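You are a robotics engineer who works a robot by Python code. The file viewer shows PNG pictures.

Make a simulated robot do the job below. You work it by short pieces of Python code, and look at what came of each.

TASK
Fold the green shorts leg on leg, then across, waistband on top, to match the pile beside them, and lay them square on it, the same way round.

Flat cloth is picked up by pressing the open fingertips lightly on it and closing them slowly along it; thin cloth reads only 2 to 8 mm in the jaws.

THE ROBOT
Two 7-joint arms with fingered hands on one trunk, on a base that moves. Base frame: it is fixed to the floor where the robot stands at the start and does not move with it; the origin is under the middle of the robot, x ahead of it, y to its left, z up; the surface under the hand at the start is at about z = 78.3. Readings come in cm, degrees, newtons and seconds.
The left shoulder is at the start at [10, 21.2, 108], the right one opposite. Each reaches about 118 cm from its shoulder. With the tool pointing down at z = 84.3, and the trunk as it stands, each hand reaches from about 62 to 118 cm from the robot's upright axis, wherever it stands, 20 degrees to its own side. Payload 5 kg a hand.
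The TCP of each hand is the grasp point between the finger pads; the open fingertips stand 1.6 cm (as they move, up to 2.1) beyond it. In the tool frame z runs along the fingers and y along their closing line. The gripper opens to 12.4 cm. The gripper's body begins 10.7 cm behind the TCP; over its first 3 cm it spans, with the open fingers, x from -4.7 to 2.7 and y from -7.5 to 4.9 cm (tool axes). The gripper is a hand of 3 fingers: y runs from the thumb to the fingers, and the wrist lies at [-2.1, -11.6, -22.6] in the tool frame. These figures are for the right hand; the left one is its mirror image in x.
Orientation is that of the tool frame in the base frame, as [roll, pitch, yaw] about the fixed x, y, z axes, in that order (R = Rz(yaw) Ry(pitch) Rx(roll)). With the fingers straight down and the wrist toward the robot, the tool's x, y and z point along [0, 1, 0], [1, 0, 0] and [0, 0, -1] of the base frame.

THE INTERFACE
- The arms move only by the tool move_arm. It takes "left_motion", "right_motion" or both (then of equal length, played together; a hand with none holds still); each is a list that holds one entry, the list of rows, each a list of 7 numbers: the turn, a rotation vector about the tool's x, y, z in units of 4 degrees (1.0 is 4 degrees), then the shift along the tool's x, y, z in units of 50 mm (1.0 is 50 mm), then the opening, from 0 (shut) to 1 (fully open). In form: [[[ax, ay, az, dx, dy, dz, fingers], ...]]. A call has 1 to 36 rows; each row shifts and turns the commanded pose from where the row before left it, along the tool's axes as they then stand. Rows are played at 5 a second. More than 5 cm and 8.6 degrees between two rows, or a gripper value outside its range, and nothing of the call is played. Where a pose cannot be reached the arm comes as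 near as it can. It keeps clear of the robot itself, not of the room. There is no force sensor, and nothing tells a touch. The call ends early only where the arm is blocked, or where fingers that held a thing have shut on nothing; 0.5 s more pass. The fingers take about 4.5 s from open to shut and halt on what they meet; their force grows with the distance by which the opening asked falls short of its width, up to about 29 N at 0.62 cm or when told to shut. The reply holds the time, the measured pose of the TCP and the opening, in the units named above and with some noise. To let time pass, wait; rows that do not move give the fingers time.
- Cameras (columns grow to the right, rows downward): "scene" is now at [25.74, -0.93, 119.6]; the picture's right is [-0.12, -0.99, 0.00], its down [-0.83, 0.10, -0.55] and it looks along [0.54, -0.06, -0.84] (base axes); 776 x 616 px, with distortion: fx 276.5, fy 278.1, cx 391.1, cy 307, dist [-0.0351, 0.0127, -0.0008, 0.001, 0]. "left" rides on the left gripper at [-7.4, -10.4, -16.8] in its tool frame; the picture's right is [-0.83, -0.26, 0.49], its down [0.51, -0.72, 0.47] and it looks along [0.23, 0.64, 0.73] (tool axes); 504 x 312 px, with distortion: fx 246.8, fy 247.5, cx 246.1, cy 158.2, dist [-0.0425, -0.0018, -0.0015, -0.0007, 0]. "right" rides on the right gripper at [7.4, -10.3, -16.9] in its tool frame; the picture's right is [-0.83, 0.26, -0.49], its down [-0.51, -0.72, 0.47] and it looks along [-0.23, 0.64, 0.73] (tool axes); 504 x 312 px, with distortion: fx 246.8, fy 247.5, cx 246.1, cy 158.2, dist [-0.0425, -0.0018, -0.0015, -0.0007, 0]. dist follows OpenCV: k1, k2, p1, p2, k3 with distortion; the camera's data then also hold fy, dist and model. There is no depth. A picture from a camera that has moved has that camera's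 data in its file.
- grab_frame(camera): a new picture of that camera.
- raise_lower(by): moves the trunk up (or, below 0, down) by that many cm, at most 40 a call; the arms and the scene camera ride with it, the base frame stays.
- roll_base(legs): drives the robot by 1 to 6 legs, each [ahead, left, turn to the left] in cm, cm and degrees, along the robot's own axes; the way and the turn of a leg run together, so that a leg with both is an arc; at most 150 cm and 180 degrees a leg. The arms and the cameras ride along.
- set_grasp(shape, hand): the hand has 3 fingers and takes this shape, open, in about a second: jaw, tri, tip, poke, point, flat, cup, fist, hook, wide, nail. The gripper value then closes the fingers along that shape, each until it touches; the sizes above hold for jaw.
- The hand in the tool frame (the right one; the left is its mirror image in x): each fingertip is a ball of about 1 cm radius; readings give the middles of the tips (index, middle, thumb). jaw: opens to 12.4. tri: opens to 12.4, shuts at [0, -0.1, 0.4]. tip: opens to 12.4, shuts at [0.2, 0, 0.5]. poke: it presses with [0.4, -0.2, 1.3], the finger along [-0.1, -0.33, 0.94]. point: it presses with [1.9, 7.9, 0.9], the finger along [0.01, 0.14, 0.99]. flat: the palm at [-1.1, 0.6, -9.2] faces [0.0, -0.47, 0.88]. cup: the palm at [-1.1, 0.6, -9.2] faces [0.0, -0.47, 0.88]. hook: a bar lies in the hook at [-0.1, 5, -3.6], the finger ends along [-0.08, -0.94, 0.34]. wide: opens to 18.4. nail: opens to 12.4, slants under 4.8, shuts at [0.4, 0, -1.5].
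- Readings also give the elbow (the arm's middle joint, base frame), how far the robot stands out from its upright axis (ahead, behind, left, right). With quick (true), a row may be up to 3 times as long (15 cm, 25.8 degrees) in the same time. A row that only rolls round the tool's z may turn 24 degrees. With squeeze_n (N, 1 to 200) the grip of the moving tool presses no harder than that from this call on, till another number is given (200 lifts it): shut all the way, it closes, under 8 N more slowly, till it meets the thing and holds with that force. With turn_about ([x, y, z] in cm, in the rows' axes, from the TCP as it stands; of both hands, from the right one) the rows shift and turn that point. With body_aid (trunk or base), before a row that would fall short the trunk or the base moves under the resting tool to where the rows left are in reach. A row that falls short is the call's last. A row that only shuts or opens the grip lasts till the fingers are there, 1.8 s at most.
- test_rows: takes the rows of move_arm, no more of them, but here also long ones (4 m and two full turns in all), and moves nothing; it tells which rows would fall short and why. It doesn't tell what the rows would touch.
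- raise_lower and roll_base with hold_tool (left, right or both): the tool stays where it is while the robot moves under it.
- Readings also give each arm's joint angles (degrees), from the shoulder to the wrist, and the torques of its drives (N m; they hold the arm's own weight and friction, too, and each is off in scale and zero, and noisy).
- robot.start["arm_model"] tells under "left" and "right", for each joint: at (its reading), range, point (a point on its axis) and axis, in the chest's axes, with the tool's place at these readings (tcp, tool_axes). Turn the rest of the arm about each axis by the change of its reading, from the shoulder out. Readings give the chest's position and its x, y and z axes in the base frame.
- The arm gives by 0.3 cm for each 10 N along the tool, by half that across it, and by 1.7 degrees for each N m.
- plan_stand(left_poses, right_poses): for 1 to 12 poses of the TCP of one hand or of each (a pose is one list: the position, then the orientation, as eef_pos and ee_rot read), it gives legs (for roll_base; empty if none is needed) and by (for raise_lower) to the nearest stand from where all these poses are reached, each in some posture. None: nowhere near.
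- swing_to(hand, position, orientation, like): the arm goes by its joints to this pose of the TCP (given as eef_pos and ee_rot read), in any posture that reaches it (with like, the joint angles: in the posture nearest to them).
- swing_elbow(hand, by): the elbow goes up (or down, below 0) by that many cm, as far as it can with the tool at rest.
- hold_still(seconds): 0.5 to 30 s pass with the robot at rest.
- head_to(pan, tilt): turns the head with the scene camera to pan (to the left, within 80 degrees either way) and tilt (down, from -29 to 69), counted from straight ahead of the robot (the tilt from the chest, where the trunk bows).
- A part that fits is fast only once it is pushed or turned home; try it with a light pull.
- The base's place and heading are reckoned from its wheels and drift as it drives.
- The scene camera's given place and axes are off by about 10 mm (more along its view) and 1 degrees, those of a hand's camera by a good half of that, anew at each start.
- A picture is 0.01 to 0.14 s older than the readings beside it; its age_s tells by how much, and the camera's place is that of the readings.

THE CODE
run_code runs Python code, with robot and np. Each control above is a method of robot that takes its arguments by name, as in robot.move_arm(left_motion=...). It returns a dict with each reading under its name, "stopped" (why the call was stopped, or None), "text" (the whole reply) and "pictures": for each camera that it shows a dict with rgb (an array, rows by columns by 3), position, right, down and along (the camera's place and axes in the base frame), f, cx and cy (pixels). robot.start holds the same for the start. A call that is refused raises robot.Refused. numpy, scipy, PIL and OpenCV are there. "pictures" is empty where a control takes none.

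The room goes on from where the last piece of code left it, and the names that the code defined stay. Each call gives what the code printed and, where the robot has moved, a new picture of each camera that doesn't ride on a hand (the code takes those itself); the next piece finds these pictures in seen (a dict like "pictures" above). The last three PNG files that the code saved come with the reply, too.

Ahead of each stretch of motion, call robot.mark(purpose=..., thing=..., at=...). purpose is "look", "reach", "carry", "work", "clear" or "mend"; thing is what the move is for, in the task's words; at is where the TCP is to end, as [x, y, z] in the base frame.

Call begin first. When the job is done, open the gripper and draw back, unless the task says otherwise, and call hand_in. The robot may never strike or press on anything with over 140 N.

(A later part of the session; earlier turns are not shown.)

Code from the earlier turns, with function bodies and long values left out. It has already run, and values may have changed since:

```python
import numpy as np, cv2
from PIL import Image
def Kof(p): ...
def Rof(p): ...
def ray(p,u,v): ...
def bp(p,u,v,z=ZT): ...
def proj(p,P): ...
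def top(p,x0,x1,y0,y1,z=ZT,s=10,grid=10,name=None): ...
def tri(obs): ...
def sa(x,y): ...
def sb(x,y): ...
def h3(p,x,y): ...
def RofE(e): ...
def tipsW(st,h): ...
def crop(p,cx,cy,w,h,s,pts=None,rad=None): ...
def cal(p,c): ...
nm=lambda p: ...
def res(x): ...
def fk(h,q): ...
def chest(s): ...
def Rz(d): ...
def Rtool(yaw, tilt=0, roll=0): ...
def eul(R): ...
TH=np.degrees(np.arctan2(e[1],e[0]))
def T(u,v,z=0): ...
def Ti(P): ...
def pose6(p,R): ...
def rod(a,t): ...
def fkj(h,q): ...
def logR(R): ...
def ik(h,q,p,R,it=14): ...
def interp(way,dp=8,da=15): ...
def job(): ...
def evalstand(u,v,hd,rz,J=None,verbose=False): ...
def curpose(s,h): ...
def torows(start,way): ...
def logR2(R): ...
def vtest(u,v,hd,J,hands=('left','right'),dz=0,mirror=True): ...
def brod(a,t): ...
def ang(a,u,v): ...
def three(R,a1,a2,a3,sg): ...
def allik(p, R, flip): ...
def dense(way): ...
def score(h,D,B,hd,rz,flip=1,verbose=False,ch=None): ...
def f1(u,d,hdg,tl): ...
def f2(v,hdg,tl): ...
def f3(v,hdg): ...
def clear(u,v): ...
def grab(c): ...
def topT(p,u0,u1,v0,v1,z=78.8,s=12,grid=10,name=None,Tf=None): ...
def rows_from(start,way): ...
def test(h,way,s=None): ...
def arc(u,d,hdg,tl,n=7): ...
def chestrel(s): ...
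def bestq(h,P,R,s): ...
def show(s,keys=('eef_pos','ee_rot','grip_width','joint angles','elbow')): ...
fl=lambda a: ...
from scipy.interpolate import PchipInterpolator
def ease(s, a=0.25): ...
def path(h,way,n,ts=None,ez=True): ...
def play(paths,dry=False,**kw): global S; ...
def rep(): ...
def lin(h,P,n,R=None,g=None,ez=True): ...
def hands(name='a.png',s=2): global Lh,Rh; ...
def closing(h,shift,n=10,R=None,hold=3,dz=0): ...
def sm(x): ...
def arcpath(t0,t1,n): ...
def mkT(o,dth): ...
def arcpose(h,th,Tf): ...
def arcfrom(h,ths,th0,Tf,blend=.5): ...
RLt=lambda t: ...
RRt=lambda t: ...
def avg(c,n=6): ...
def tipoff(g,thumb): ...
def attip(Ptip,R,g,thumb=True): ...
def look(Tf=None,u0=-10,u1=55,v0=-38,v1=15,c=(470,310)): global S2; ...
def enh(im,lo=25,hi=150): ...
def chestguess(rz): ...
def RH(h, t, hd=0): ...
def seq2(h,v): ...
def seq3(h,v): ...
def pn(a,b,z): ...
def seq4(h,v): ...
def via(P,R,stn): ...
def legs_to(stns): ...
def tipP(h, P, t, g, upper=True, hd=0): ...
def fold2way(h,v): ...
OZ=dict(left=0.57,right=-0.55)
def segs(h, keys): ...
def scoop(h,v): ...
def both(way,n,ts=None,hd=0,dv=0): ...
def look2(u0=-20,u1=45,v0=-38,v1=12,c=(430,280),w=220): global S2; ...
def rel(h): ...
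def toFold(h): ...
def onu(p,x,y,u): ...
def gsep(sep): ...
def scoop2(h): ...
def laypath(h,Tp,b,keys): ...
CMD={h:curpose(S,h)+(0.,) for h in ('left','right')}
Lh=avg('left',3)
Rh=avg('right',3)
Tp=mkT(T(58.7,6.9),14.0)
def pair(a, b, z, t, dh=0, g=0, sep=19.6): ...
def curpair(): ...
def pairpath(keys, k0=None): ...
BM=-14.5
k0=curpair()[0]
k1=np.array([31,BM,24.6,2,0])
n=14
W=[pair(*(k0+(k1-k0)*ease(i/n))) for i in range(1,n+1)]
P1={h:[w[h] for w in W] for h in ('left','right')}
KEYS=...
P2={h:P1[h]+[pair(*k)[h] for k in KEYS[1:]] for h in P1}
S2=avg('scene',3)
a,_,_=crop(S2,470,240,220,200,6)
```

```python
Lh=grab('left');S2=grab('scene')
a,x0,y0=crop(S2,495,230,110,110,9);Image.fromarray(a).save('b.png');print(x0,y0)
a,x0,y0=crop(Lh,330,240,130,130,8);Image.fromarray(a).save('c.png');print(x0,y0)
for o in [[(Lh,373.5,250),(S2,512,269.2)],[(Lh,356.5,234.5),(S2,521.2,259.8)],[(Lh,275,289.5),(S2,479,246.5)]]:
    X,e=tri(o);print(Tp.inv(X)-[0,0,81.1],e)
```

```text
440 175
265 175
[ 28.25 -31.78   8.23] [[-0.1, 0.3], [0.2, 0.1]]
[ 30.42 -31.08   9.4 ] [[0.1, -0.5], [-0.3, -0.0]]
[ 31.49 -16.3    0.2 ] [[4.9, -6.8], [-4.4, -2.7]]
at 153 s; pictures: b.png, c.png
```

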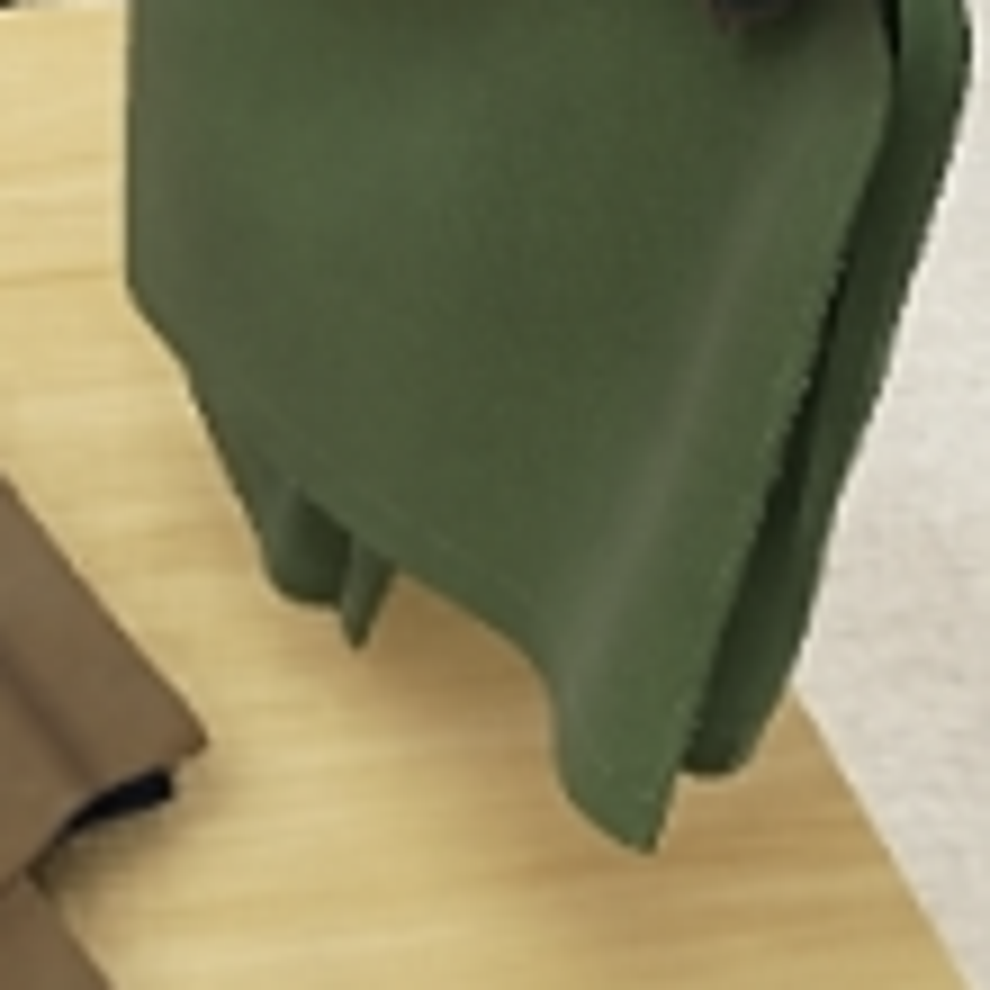

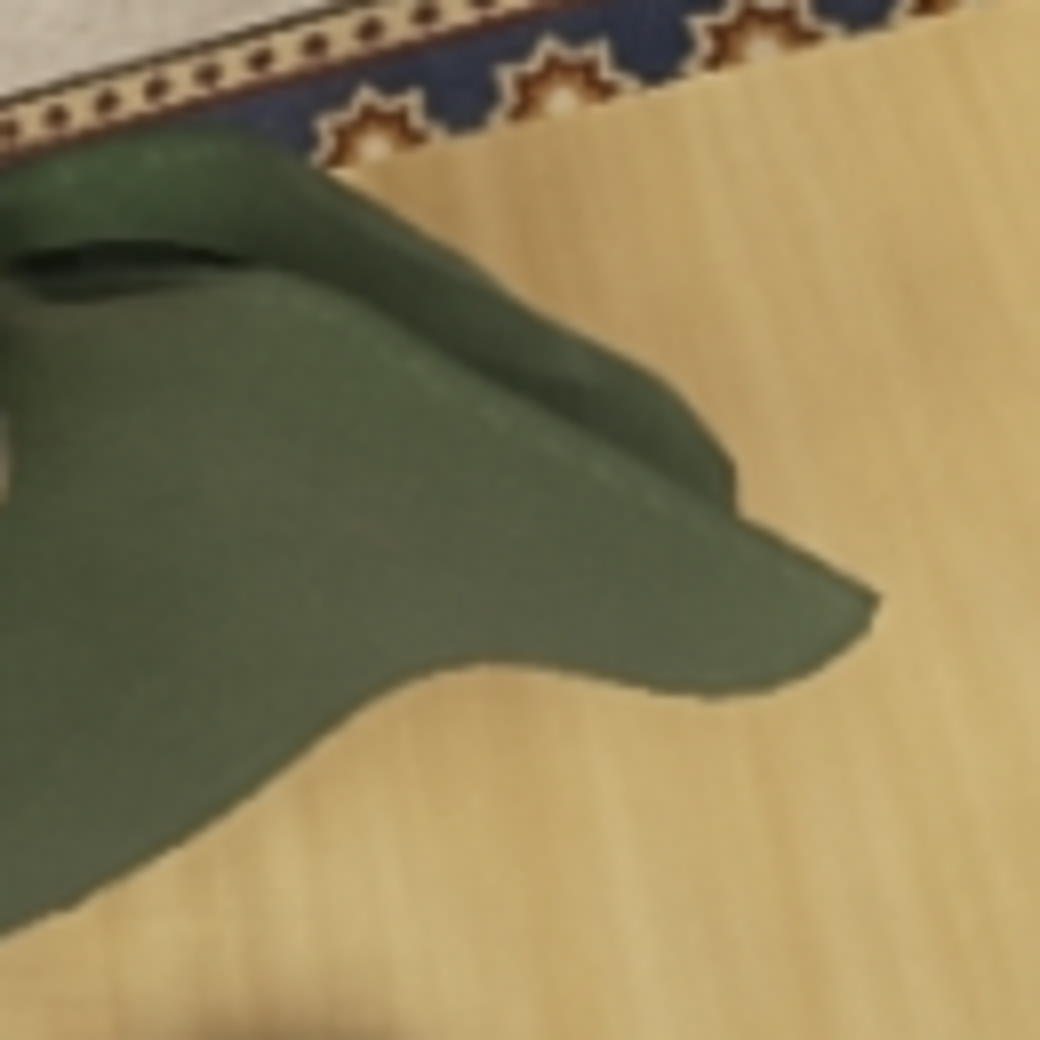

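```python
def planeA(p,u,v,a):
    o=Tp.inv(p['position']);d=Tp.inv(p['position']+ray(p,u,v))-o
    return o+d*(a-o[0])/d[0]-[0,0,81.1]
print(planeA(S2,453.7,206.7,31),planeA(S2,453.7,206.7,32),planeA(S2,453.7,180,31))
def ppath(keys,k0):
    ns=np.cumsum([0]+[k[1] for k in keys]);X=np.array([k0]+[np.array(k[0],float) for k in keys])
    Y=PchipInterpolator(ns,X)(np.arange(1,ns[-1]+1))
    W=[pair(*y) for y in Y]
    return {h:[w[h] for w in W] for h in ('left','right')}
K0=np.array([31,BM,24.6,2,0])
KA=[((30.4,BM,23.9,3,0),2),((28.5,BM,21.9,6,0),3),((26,BM,19.2,11,0),3),((23.8,BM,16.9,15,0),3),((21.5,BM,15.3,19,0),3),((18.5,BM,14.3,23,0),3),((15.5,BM,13.1,27,0),4)]
PA=ppath(KA,K0);play(PA,dry=True)
```

```text
[31.   -5.16  3.86] [32.   -3.88  2.67] [31.   -2.88 10.23]
left 21 max step cm 1.29 deg 1.80
right 21 max step cm 1.29 deg 1.80
every row is in reach
at 153 s; pictures: scene
```

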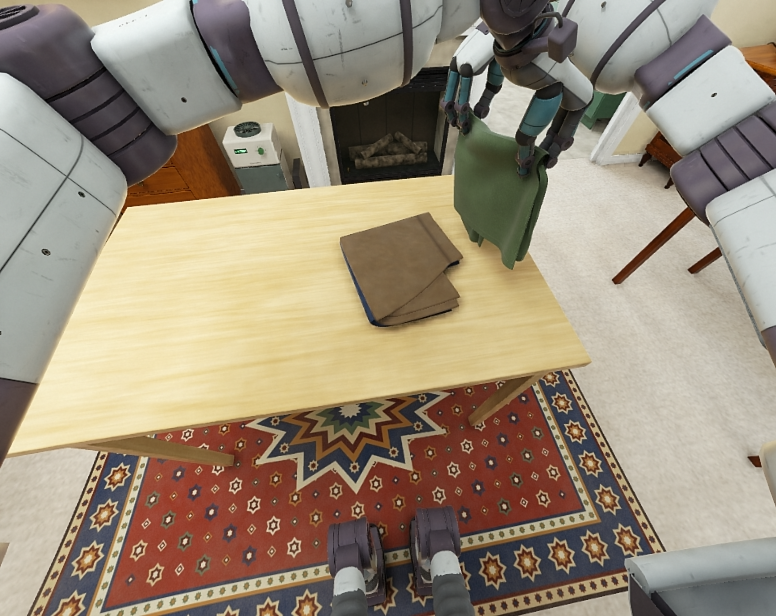

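```python
play(PA)
hands();S2=avg('scene',3)
a,_,_=crop(S2,420,255,200,180,6);Image.fromarray(a).save('c.png')
topT(S2,-8,45,-38,6,z=81.1,s=18,grid=5,name='b.png',Tf=Tp)
```

```text
t 157.5 stopped None
left T [ 79.62 -12.9 ] z 94.74 err [ 0.01  0.02 -0.03] [-0.02 -0.1   0.16] w 0.46 tips [[-1.06, 1.06, 0.53], [1.5, 1.19, 0.49], [0.01, -1.21, 0.29]] 
    q [101.4, 37.6, -79.8, 121.8, 62.9, -33.1, 14.3] tq [36.61, -0.13, 17.86, 3.29, -0.05, 1.93, 0.49] el [55.81, -23.19, 105.6]
right T [74.82  6.1 ] z 93.61 err [-0.05  0.03 -0.04] [ 0.02  0.1  -0.14] w 0.38 tips [[0.88, 1.2, 0.46], [-1.6, 1.04, 0.49], [0.28, -1.18, 0.29]] 
    q [108.7, 29.9, -70.4, 84.9, 86.1, -96.0, -52.3] tq [35.32, 1.12, 10.84, 4.03, 1.01, 0.36, -0.17] el [137.9, -59.4, 110.41]
at 158 s; pictures: scene, a.png, c.png, b.png
```

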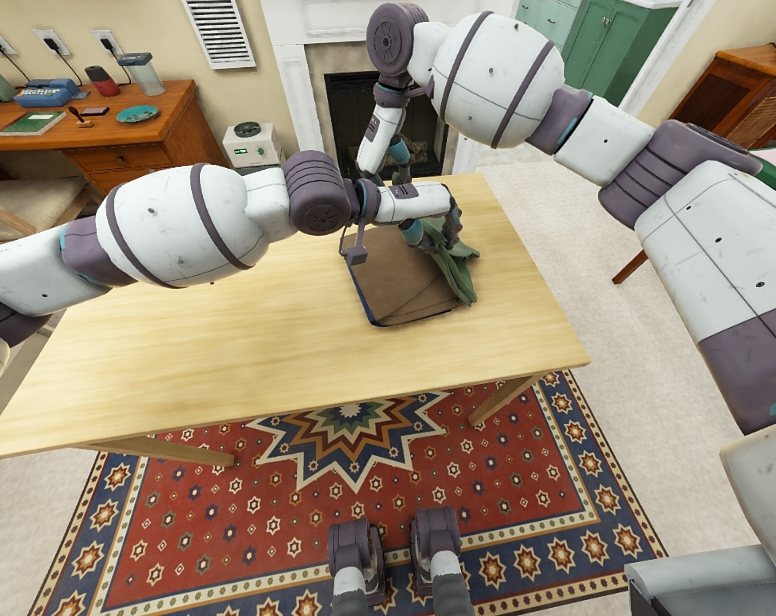

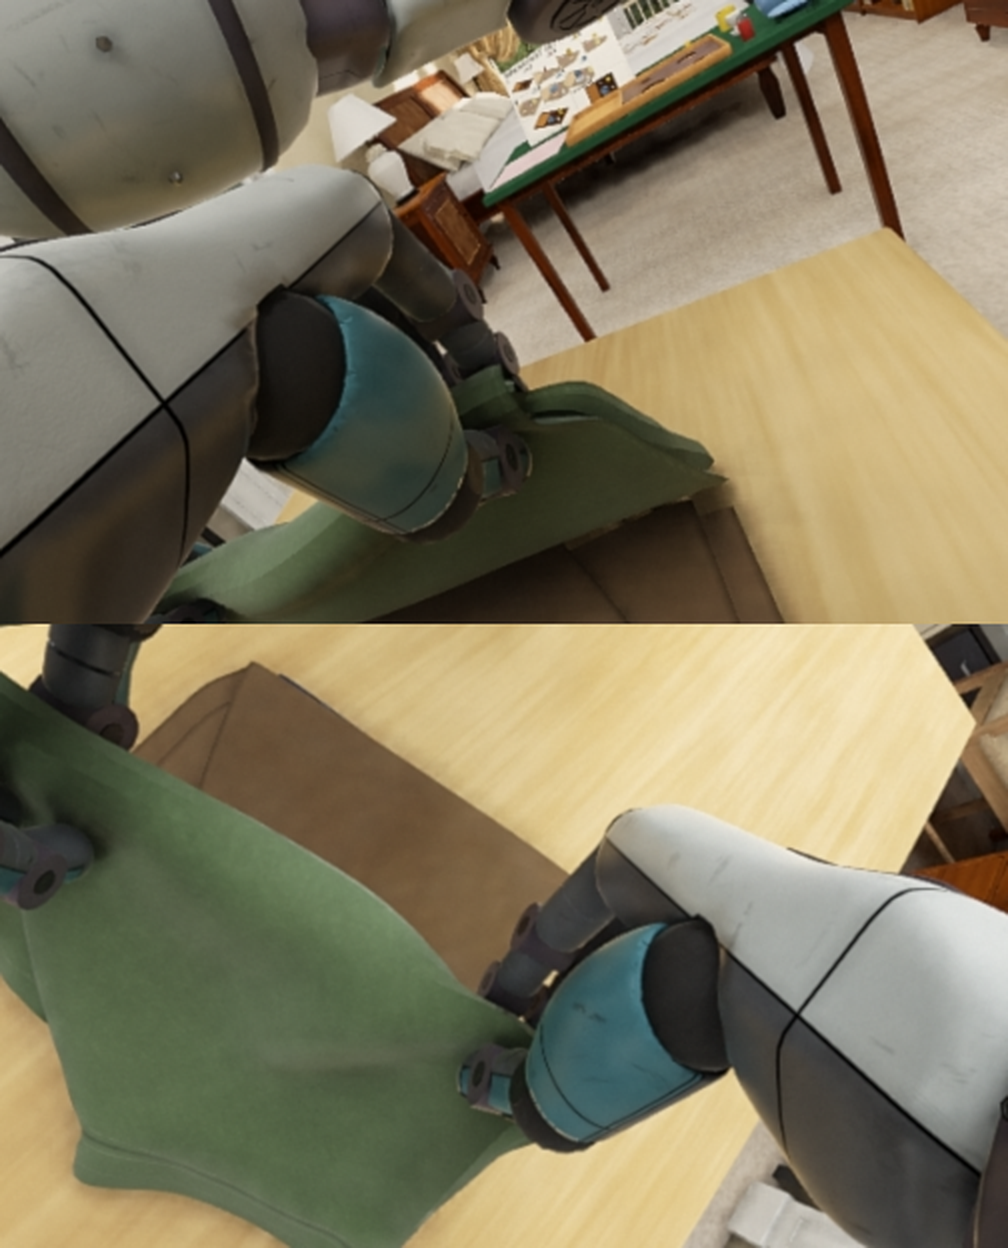

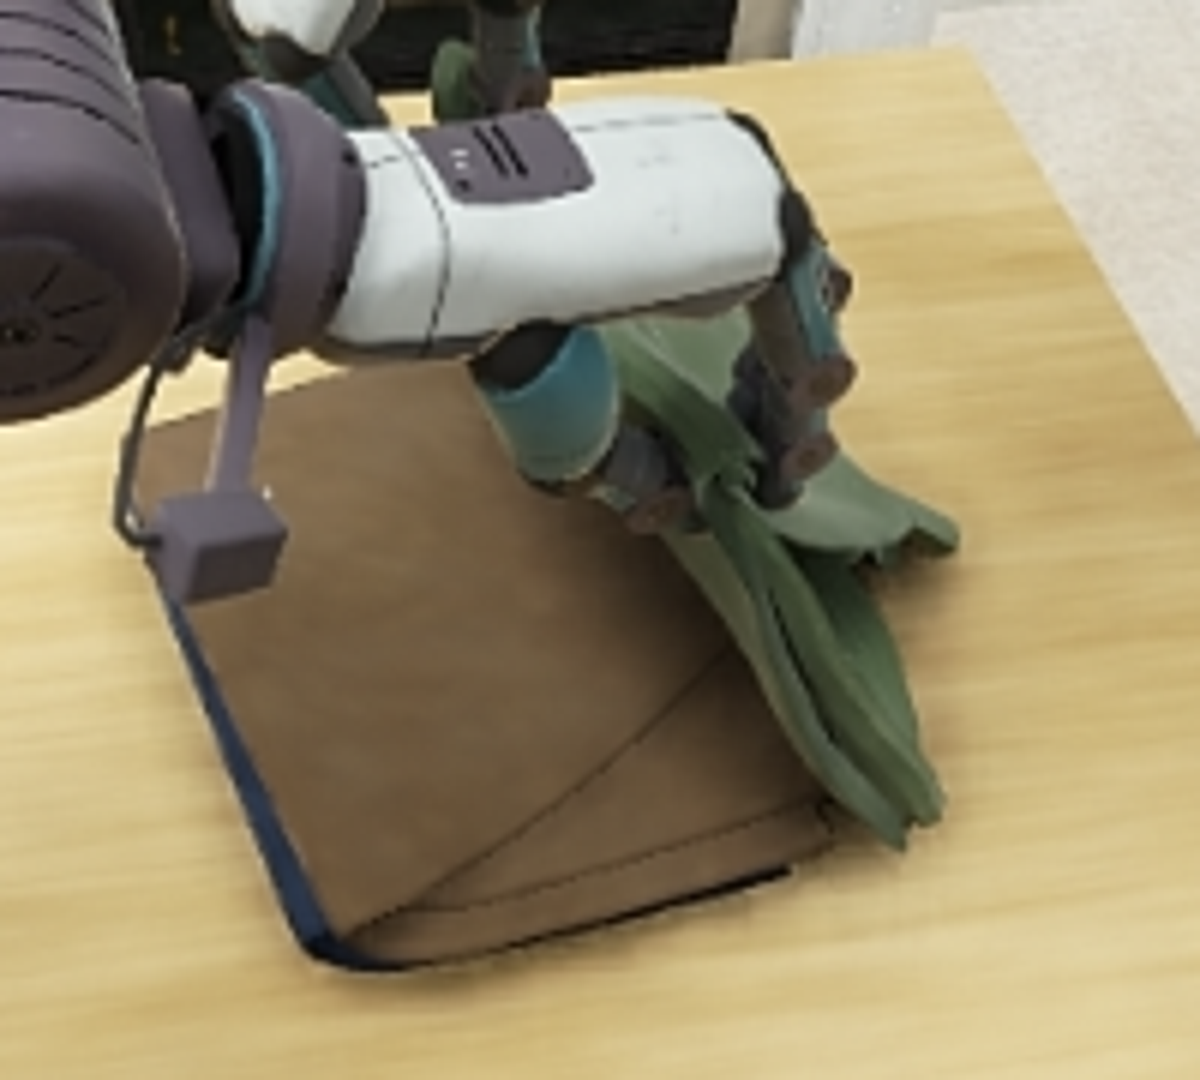

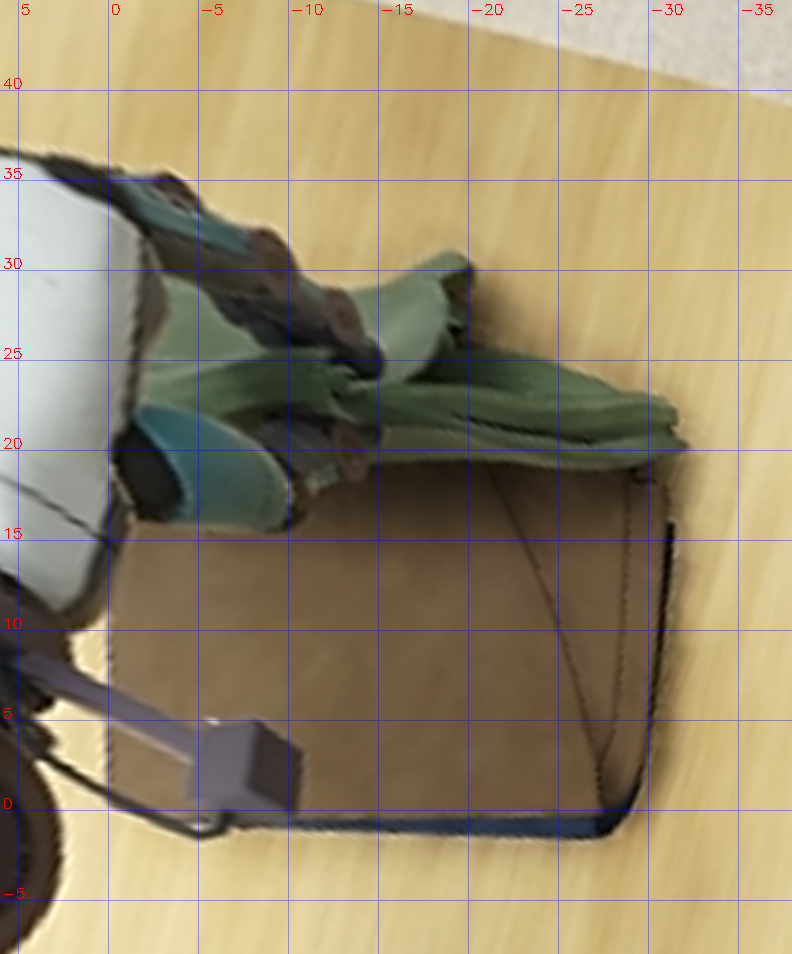

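```python
Lh=avg('left',2);Rh=avg('right',2)
topT(Rh,-8,40,-38,8,z=81.1,s=20,grid=5,name='b.png',Tf=Tp)
topT(Lh,-8,40,-38,8,z=80.6,s=20,grid=5,name='c.png',Tf=Tp)
print(Tp.inv(Rh['position']),Tp.inv(Lh['position']))
for o in [[(Lh,363,240),(S2,320+905/6-.5,165+848/6-.5)],[(Lh,356,231),(S2,320+940/6-.5,165+815/6-.5)],[(Rh,37.5,273),(S2,320+957/6-.5,165+545/6-.5)]]:
    X,e=tri(o);print(Tp.inv(X)-[0,0,81.1],e)
K1=np.array(KA[-1][0],float)
KB=[((14.8,BM,12.7,28,0),2),((11,BM,9.8,33,0),4),((7,BM,6,39,0),4),((4.6,BM,3.7,42,0),3),((3.6,BM,3,43,0),3)]
PB=ppath(KB,K1);play(PB,dry=True)
```

```text
[ 16.85 -12.24 113.89] [ -0.88 -31.75 105.25]
[ 21.31 -31.31  -1.77] [[-0.4, -0.3], [-0.1, 0.2]]
[ 22.76 -31.01  -1.17] [[-2.1, -1.5], [-0.6, 1.2]]
[ 31.85 -19.06  -1.34] [[2.5, -2.0], [1.1, -0.4]]
left 16 max step cm 1.43 deg 1.61
right 16 max step cm 1.43 deg 1.61
every row is in reach
at 158 s; pictures: scene, b.png, c.png
```

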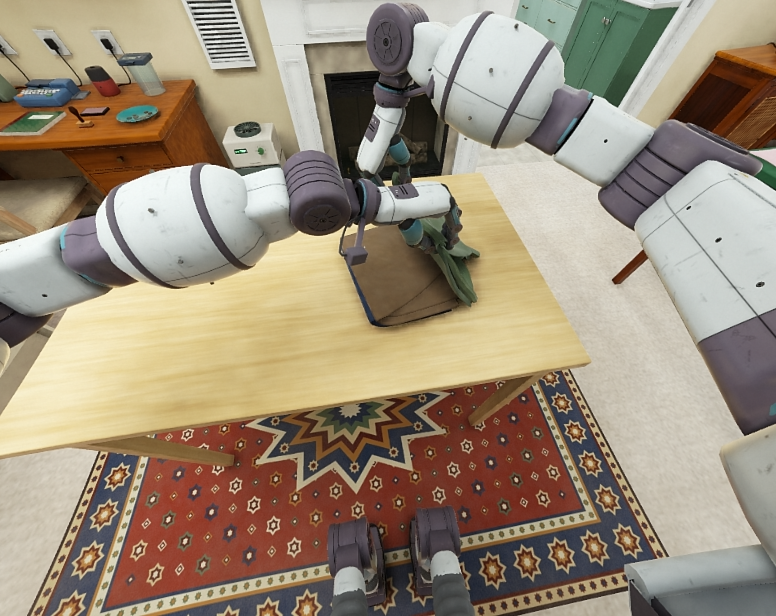

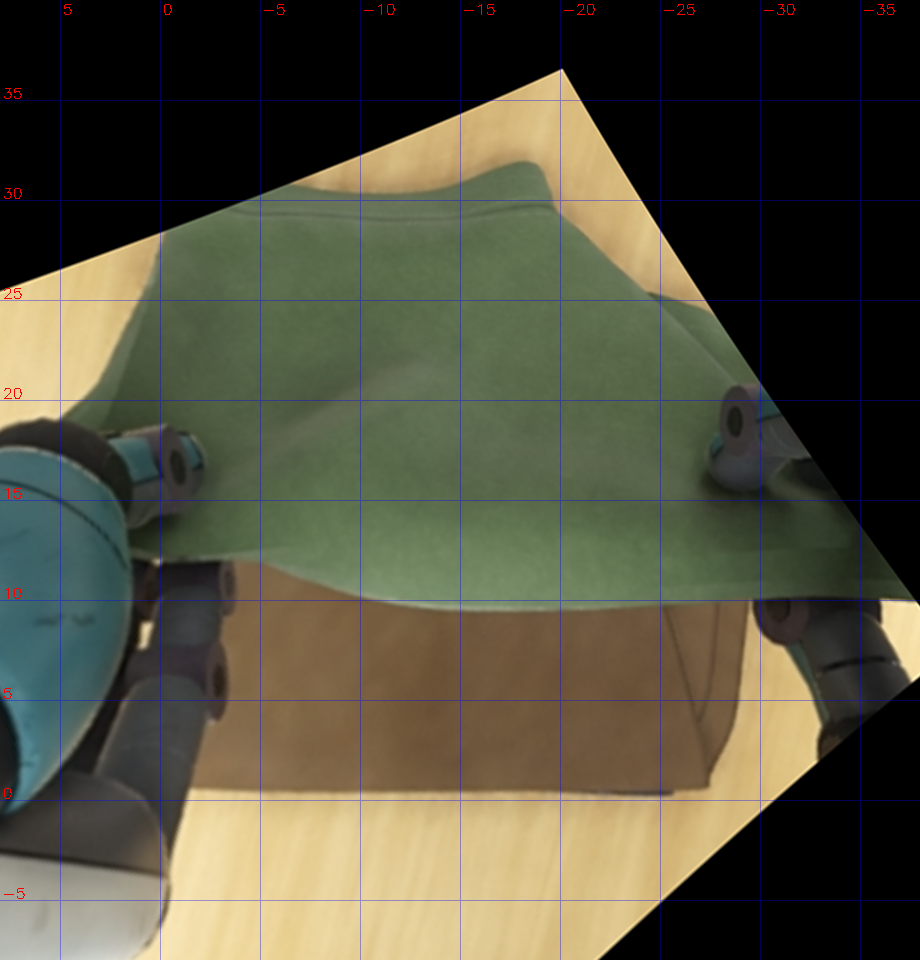

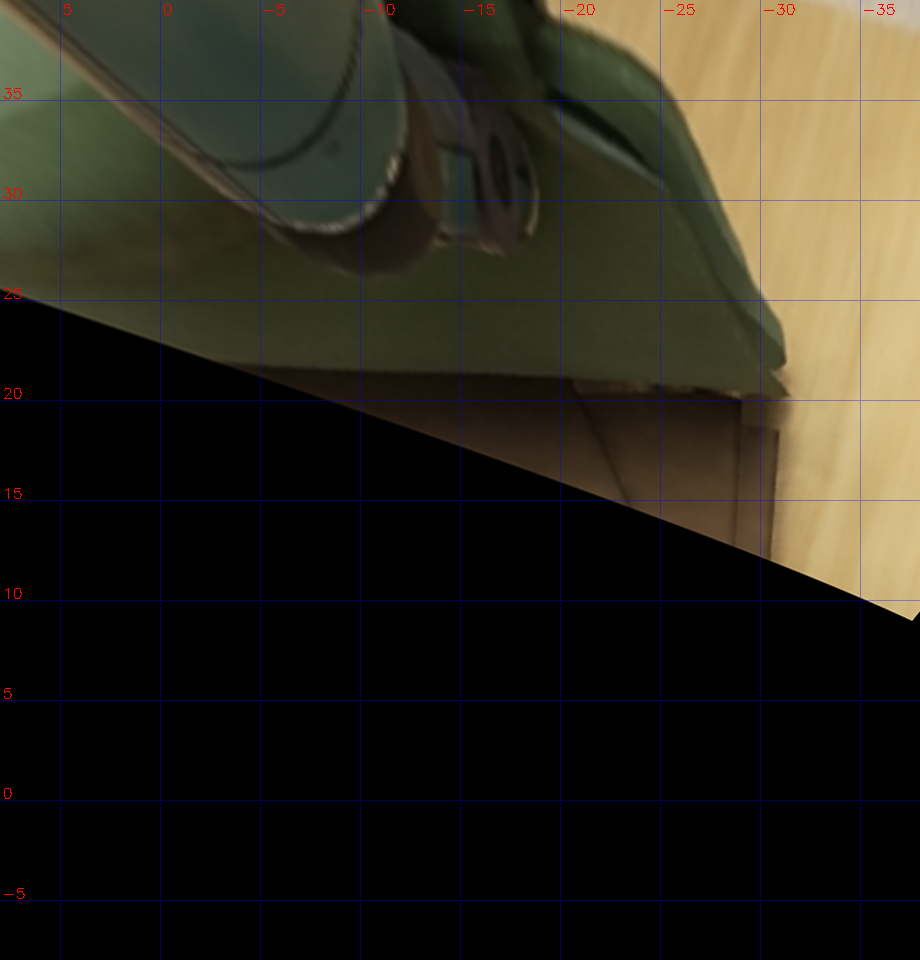

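```python
KB=[((14.8,BM,12.7,28,0),2),((11,BM,9.8,33,0),4),((7,BM,5.9,39,0),4),((4.8,BM,3.6,42,0),3),((3.9,BM,2.9,43,0),3)]
PB=ppath(KB,K1);play(PB)
hands();S2=avg('scene',3)
topT(Rh,-8,40,-38,8,z=81.8,s=20,grid=5,name='c.png',Tf=Tp)
topT(S2,-8,40,-38,8,z=81.8,s=20,grid=5,name='b.png',Tf=Tp)
```

```text
t 161.4 stopped None
left T [ 68.37 -15.8 ] z 84.55 err [-0.02 -0.06 -0.02] [-0.02  0.41  0.16] w 0.46 tips [[-1.06, 1.06, 0.53], [1.63, 1.24, 0.44], [0.01, -1.21, 0.29]] 
    q [105.9, 53.8, -107.5, 123.0, 68.7, 8.8, -3.4] tq [29.85, 2.67, 14.23, 4.84, 0.01, 1.61, 0.48] el [43.01, -26.0, 109.19]
right T [63.74  3.34] z 83.67 err [ 0.13 -0.    0.22] [ 0.12  0.08 -0.14] w 0.29 tips [[0.88, 1.2, 0.46], [-1.63, 0.86, 0.47], [0.38, -1.23, 0.29]] 
    q [106.7, 16.2, -81.8, 83.0, 71.9, -96.7, -40.2] tq [31.21, -5.3, 7.74, 5.98, 1.39, 1.38, -0.07] el [129.5, -51.7, 107.2]
at 161 s; pictures: scene, a.png, c.png, b.png
```

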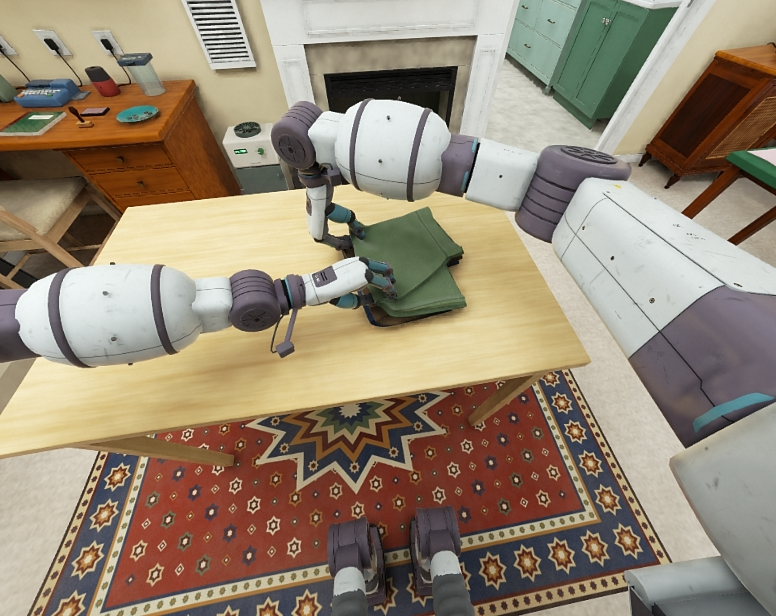

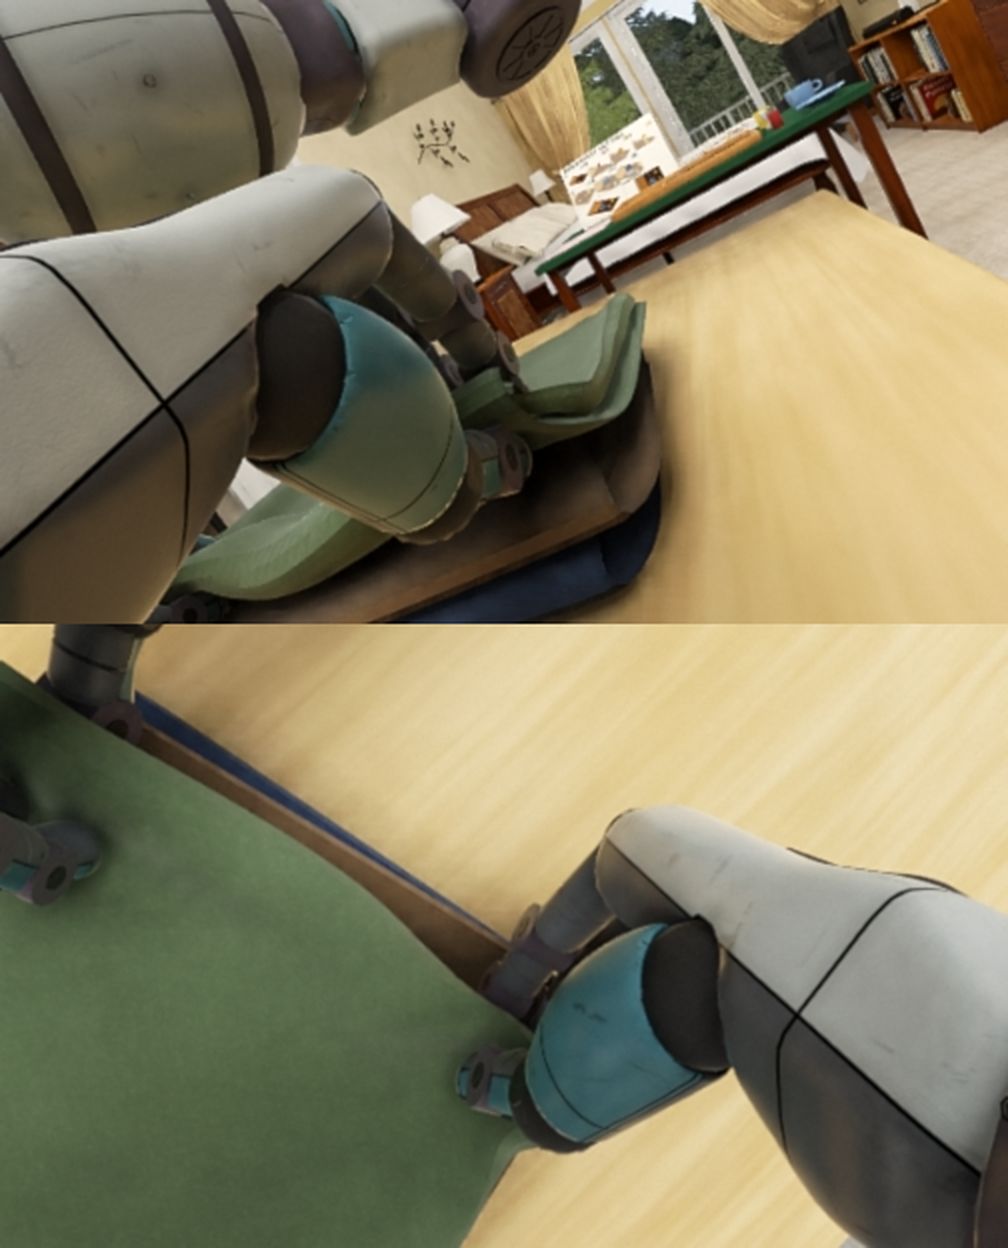

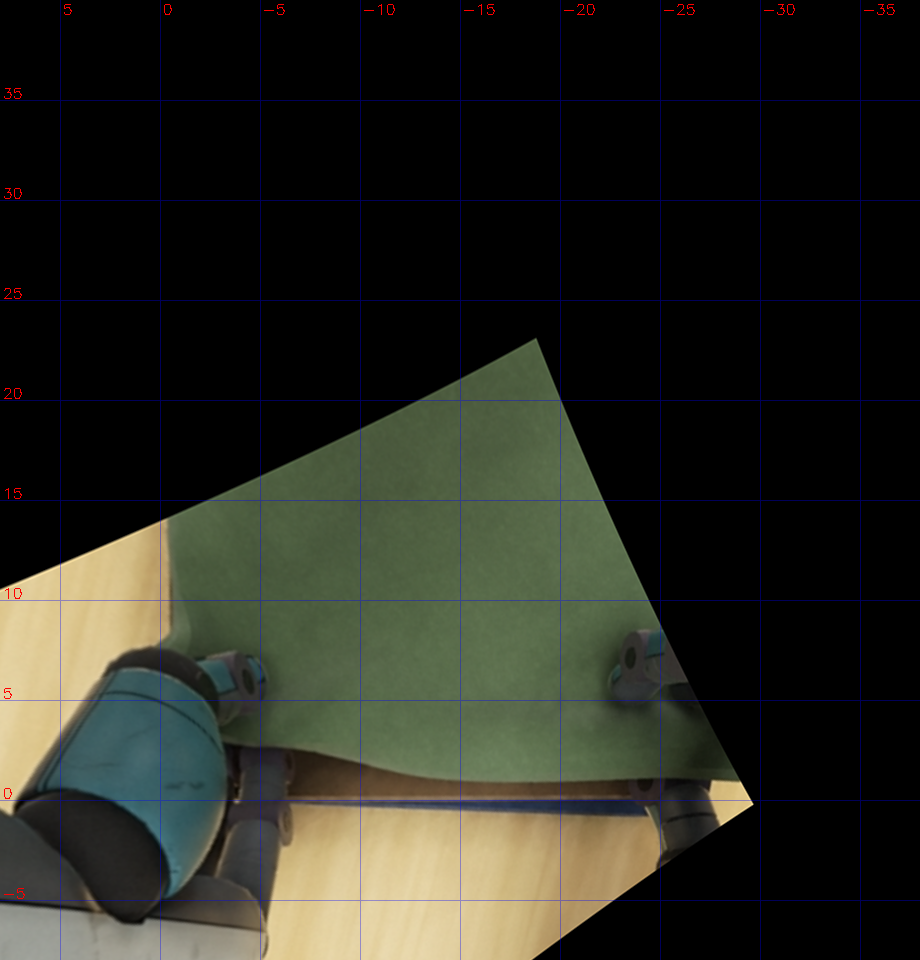

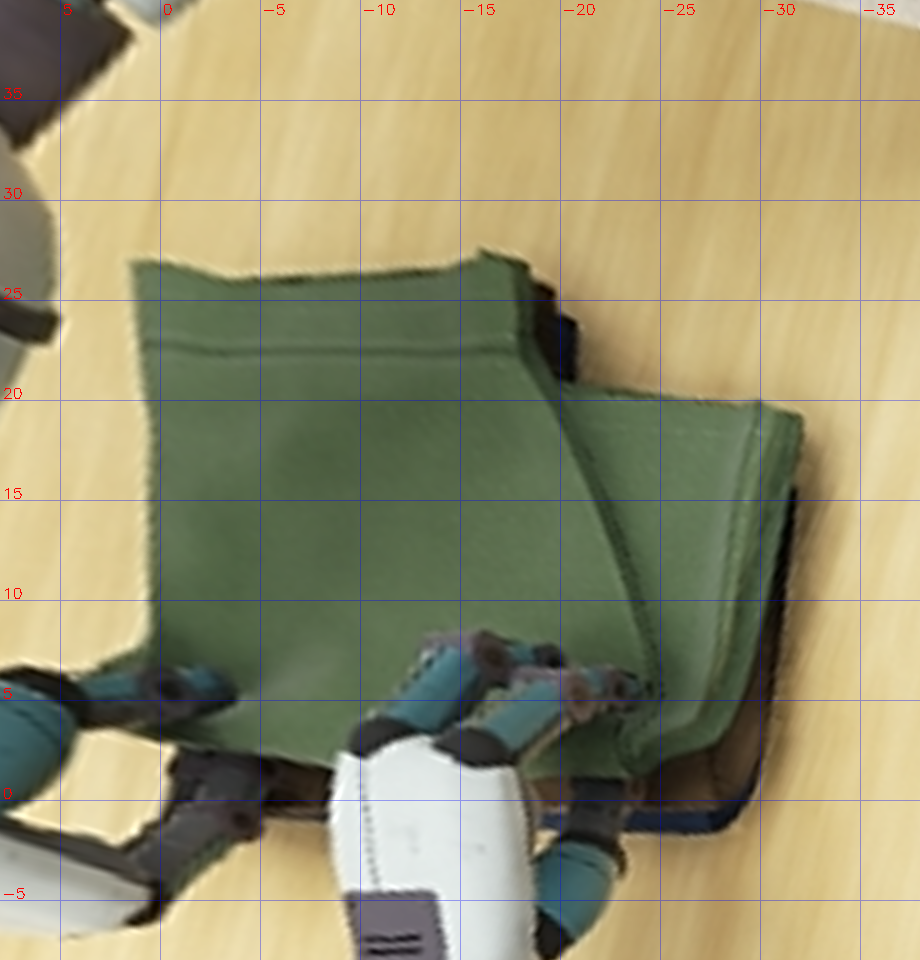

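```python
r=robot.grab_frame(camera='left');print(r['text'][:1500])
Lh=avg('left',3);Rh=avg('right',3);S2=avg('scene',4)
a,_,_=crop(S2,385,265,170,140,8);Image.fromarray(a).save('b.png')
a,_,_=crop(Lh,215,230,260,160,5);Image.fromarray(np.clip((a/255.)**0.6*255,0,255).astype(np.uint8)).save('c.png')
```

```text
taken
at 161 s; pictures: b.png, c.png
```

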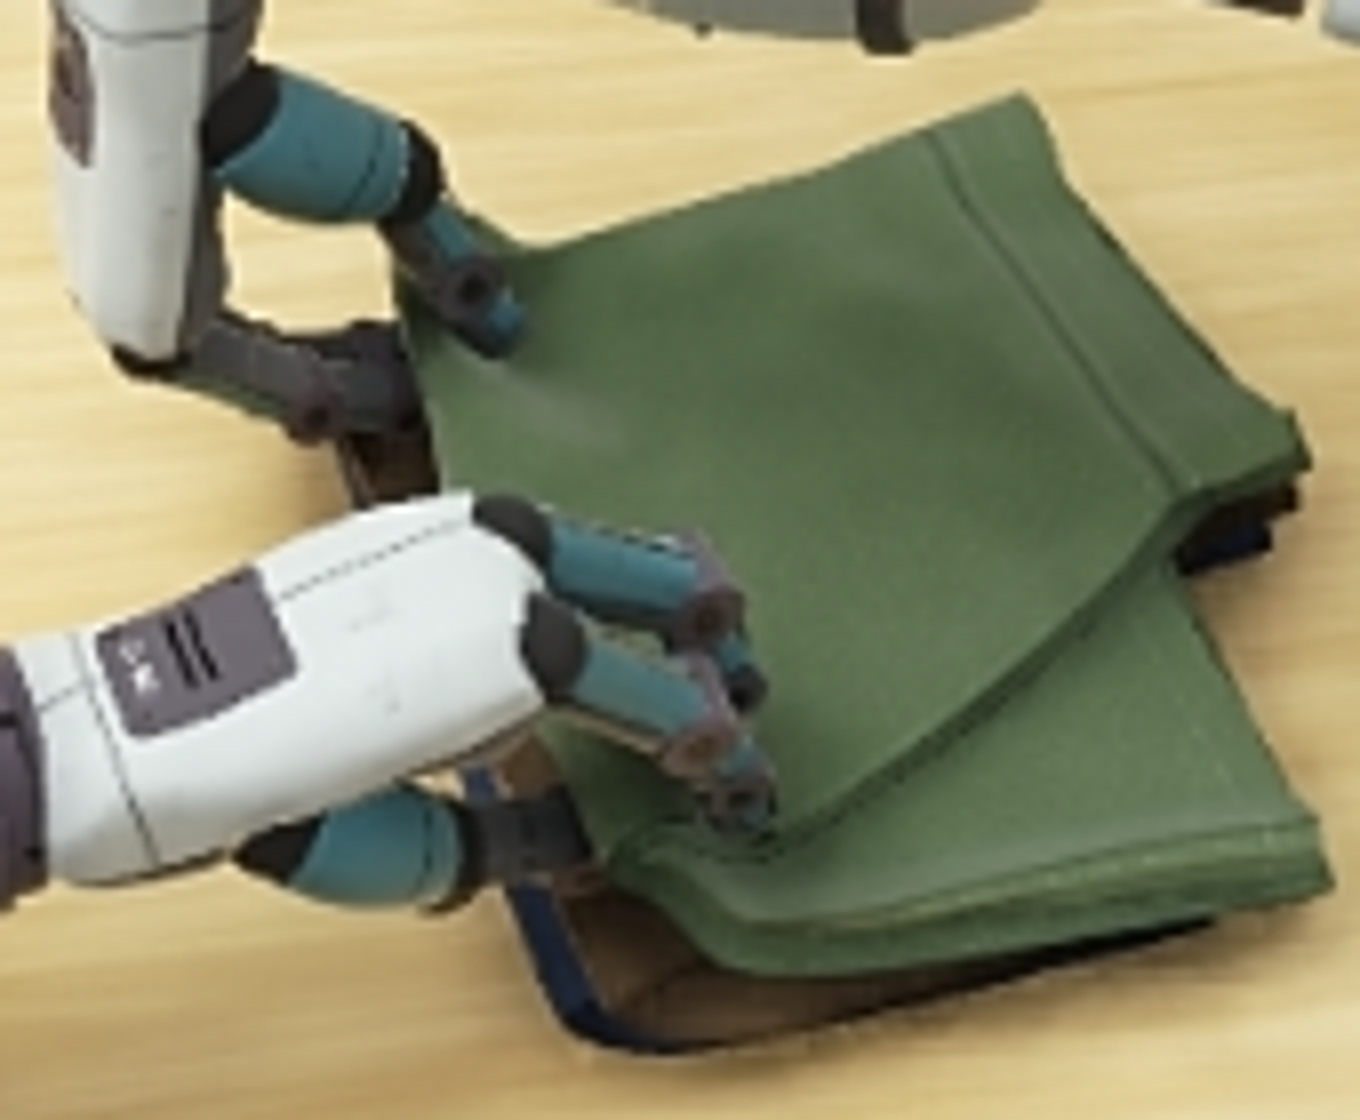

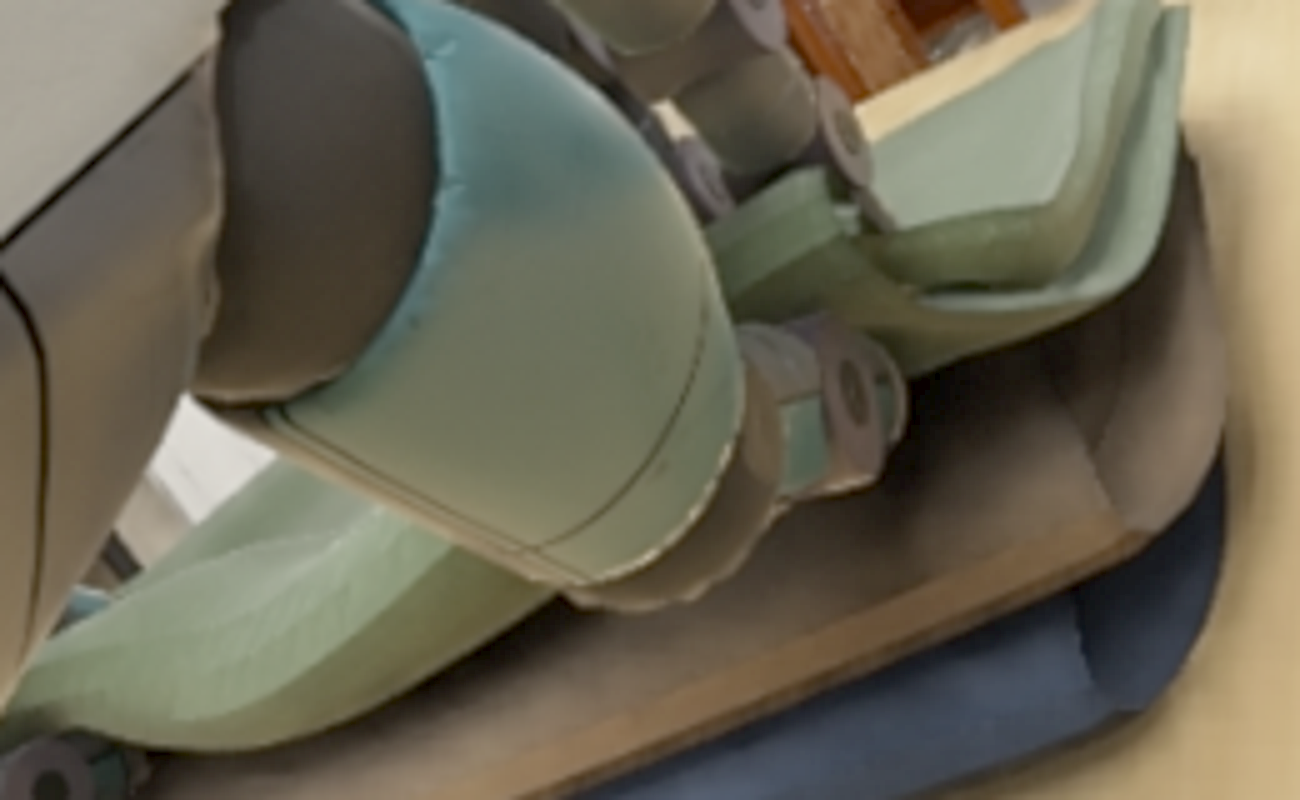

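```python
hd=Tp.th-TH
def lowtip(h):
    thumb=(h=='left');P,R,g=CMD[h];return P+R@tipoff(0.4/12.4,thumb)
PR={}
for h in ('left','right'):
    L0=Tp.inv(lowtip(h));print(h,L0)
    up={'left':0.2,'right':0.6}[h]
    ks=[(0,0,0,43,2.35),(2,0,up*.7,42.5,3.2),(5,-0.2,up,42,4.7),(8,-1.5,up,41,5.8),(13,-5.3,up,40,6.5),(17,-7.8,up+1.2,39,6.5),(20,-8.5,up+3,38,6.5)]
    X=np.array(ks,float);Y=PchipInterpolator(X[:,0],X[:,1:])(np.arange(1,21))
    PR[h]=[tipP(h,Tp(L0[0]+da,L0[1],L0[2]+dz),t,gsep(sp),upper=False,hd=hd) for da,dz,t,sp in Y]
    print([ (Tp.inv(p[0]).round(2).tolist(),round(p[2]*12.4,2)) for p in PR[h][:6]], Tp.inv(CMD[h][0]))
play(PR,dry=True)
```

```text
left [  3.31 -24.3   83.44]
[([4.04, -24.3, 84.77], 0.75), ([4.2, -24.3, 84.97], 1.19), ([4.36, -24.3, 85.17], 1.68), ([4.49, -24.3, 85.36], 2.2), ([4.57, -24.3, 85.53], 2.67), ([4.47, -24.3, 85.66], 3.09)] [  3.9  -24.3   84.57]
right [ 3.31 -4.7  82.32]
[([4.04, -4.7, 83.82], 0.75), ([4.2, -4.7, 84.13], 1.19), ([4.36, -4.7, 84.39], 1.68), ([4.49, -4.7, 84.63], 2.2), ([4.57, -4.7, 84.81], 2.67), ([4.47, -4.7, 84.94], 3.09)] [ 3.9  -4.7  83.45]
left 20 max step cm 0.78 deg 0.38
right 20 max step cm 0.78 deg 0.38
every row is in reach
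at 161 s; pictures: scene
```

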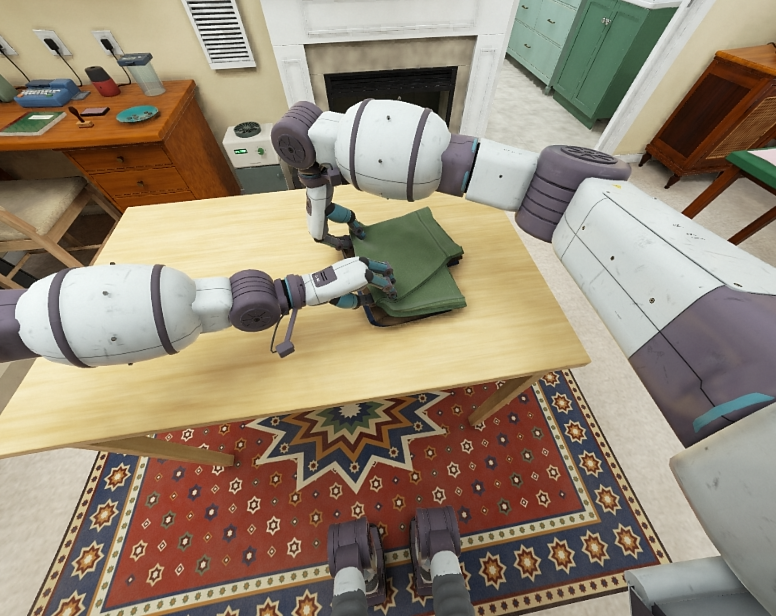

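```python
robot.mark(purpose='clear',thing='green shorts on the pile',at=[float(x) for x in PR['right'][-1][0]])
play(PR)
hands();S2=avg('scene',4)
a,_,_=crop(S2,390,265,180,150,7);Image.fromarray(a).save('c.png')
topT(S2,-8,34,-38,8,z=82.2,s=22,grid=5,name='b.png',Tf=Tp)
```

```text
t 165.9 stopped None
left T [ 61.81 -17.41] z 88.99 err [ 0.01 -0.05  0.02] [ 0.06 -0.22  0.16] w 4.44 tips [[-0.91, 3.29, 0.56], [1.67, 3.1, 0.52], [0.02, -3.32, 0.27]] 
    q [126.6, 60.2, -125.0, 129.2, 60.4, 10.1, 11.0] tq [27.62, -3.15, 15.1, 2.73, -0.04, 1.93, 0.4] el [38.39, -27.3, 119.0]
right T [57.02  1.64] z 88.3 err [-0.01  0.    0.05] [-0.1   0.02 -0.04] w 4.44 tips [[0.75, 3.13, 0.51], [-1.56, 3.07, 0.5], [-0.1, -3.31, 0.32]] 
    q [108.1, 11.7, -78.4, 82.4, 75.7, -97.9, -36.9] tq [36.23, -3.3, 9.87, 6.04, 0.6, -0.27, -0.21] el [126.61, -49.22, 108.59]
at 166 s; pictures: scene, a.png, c.png, b.png
```

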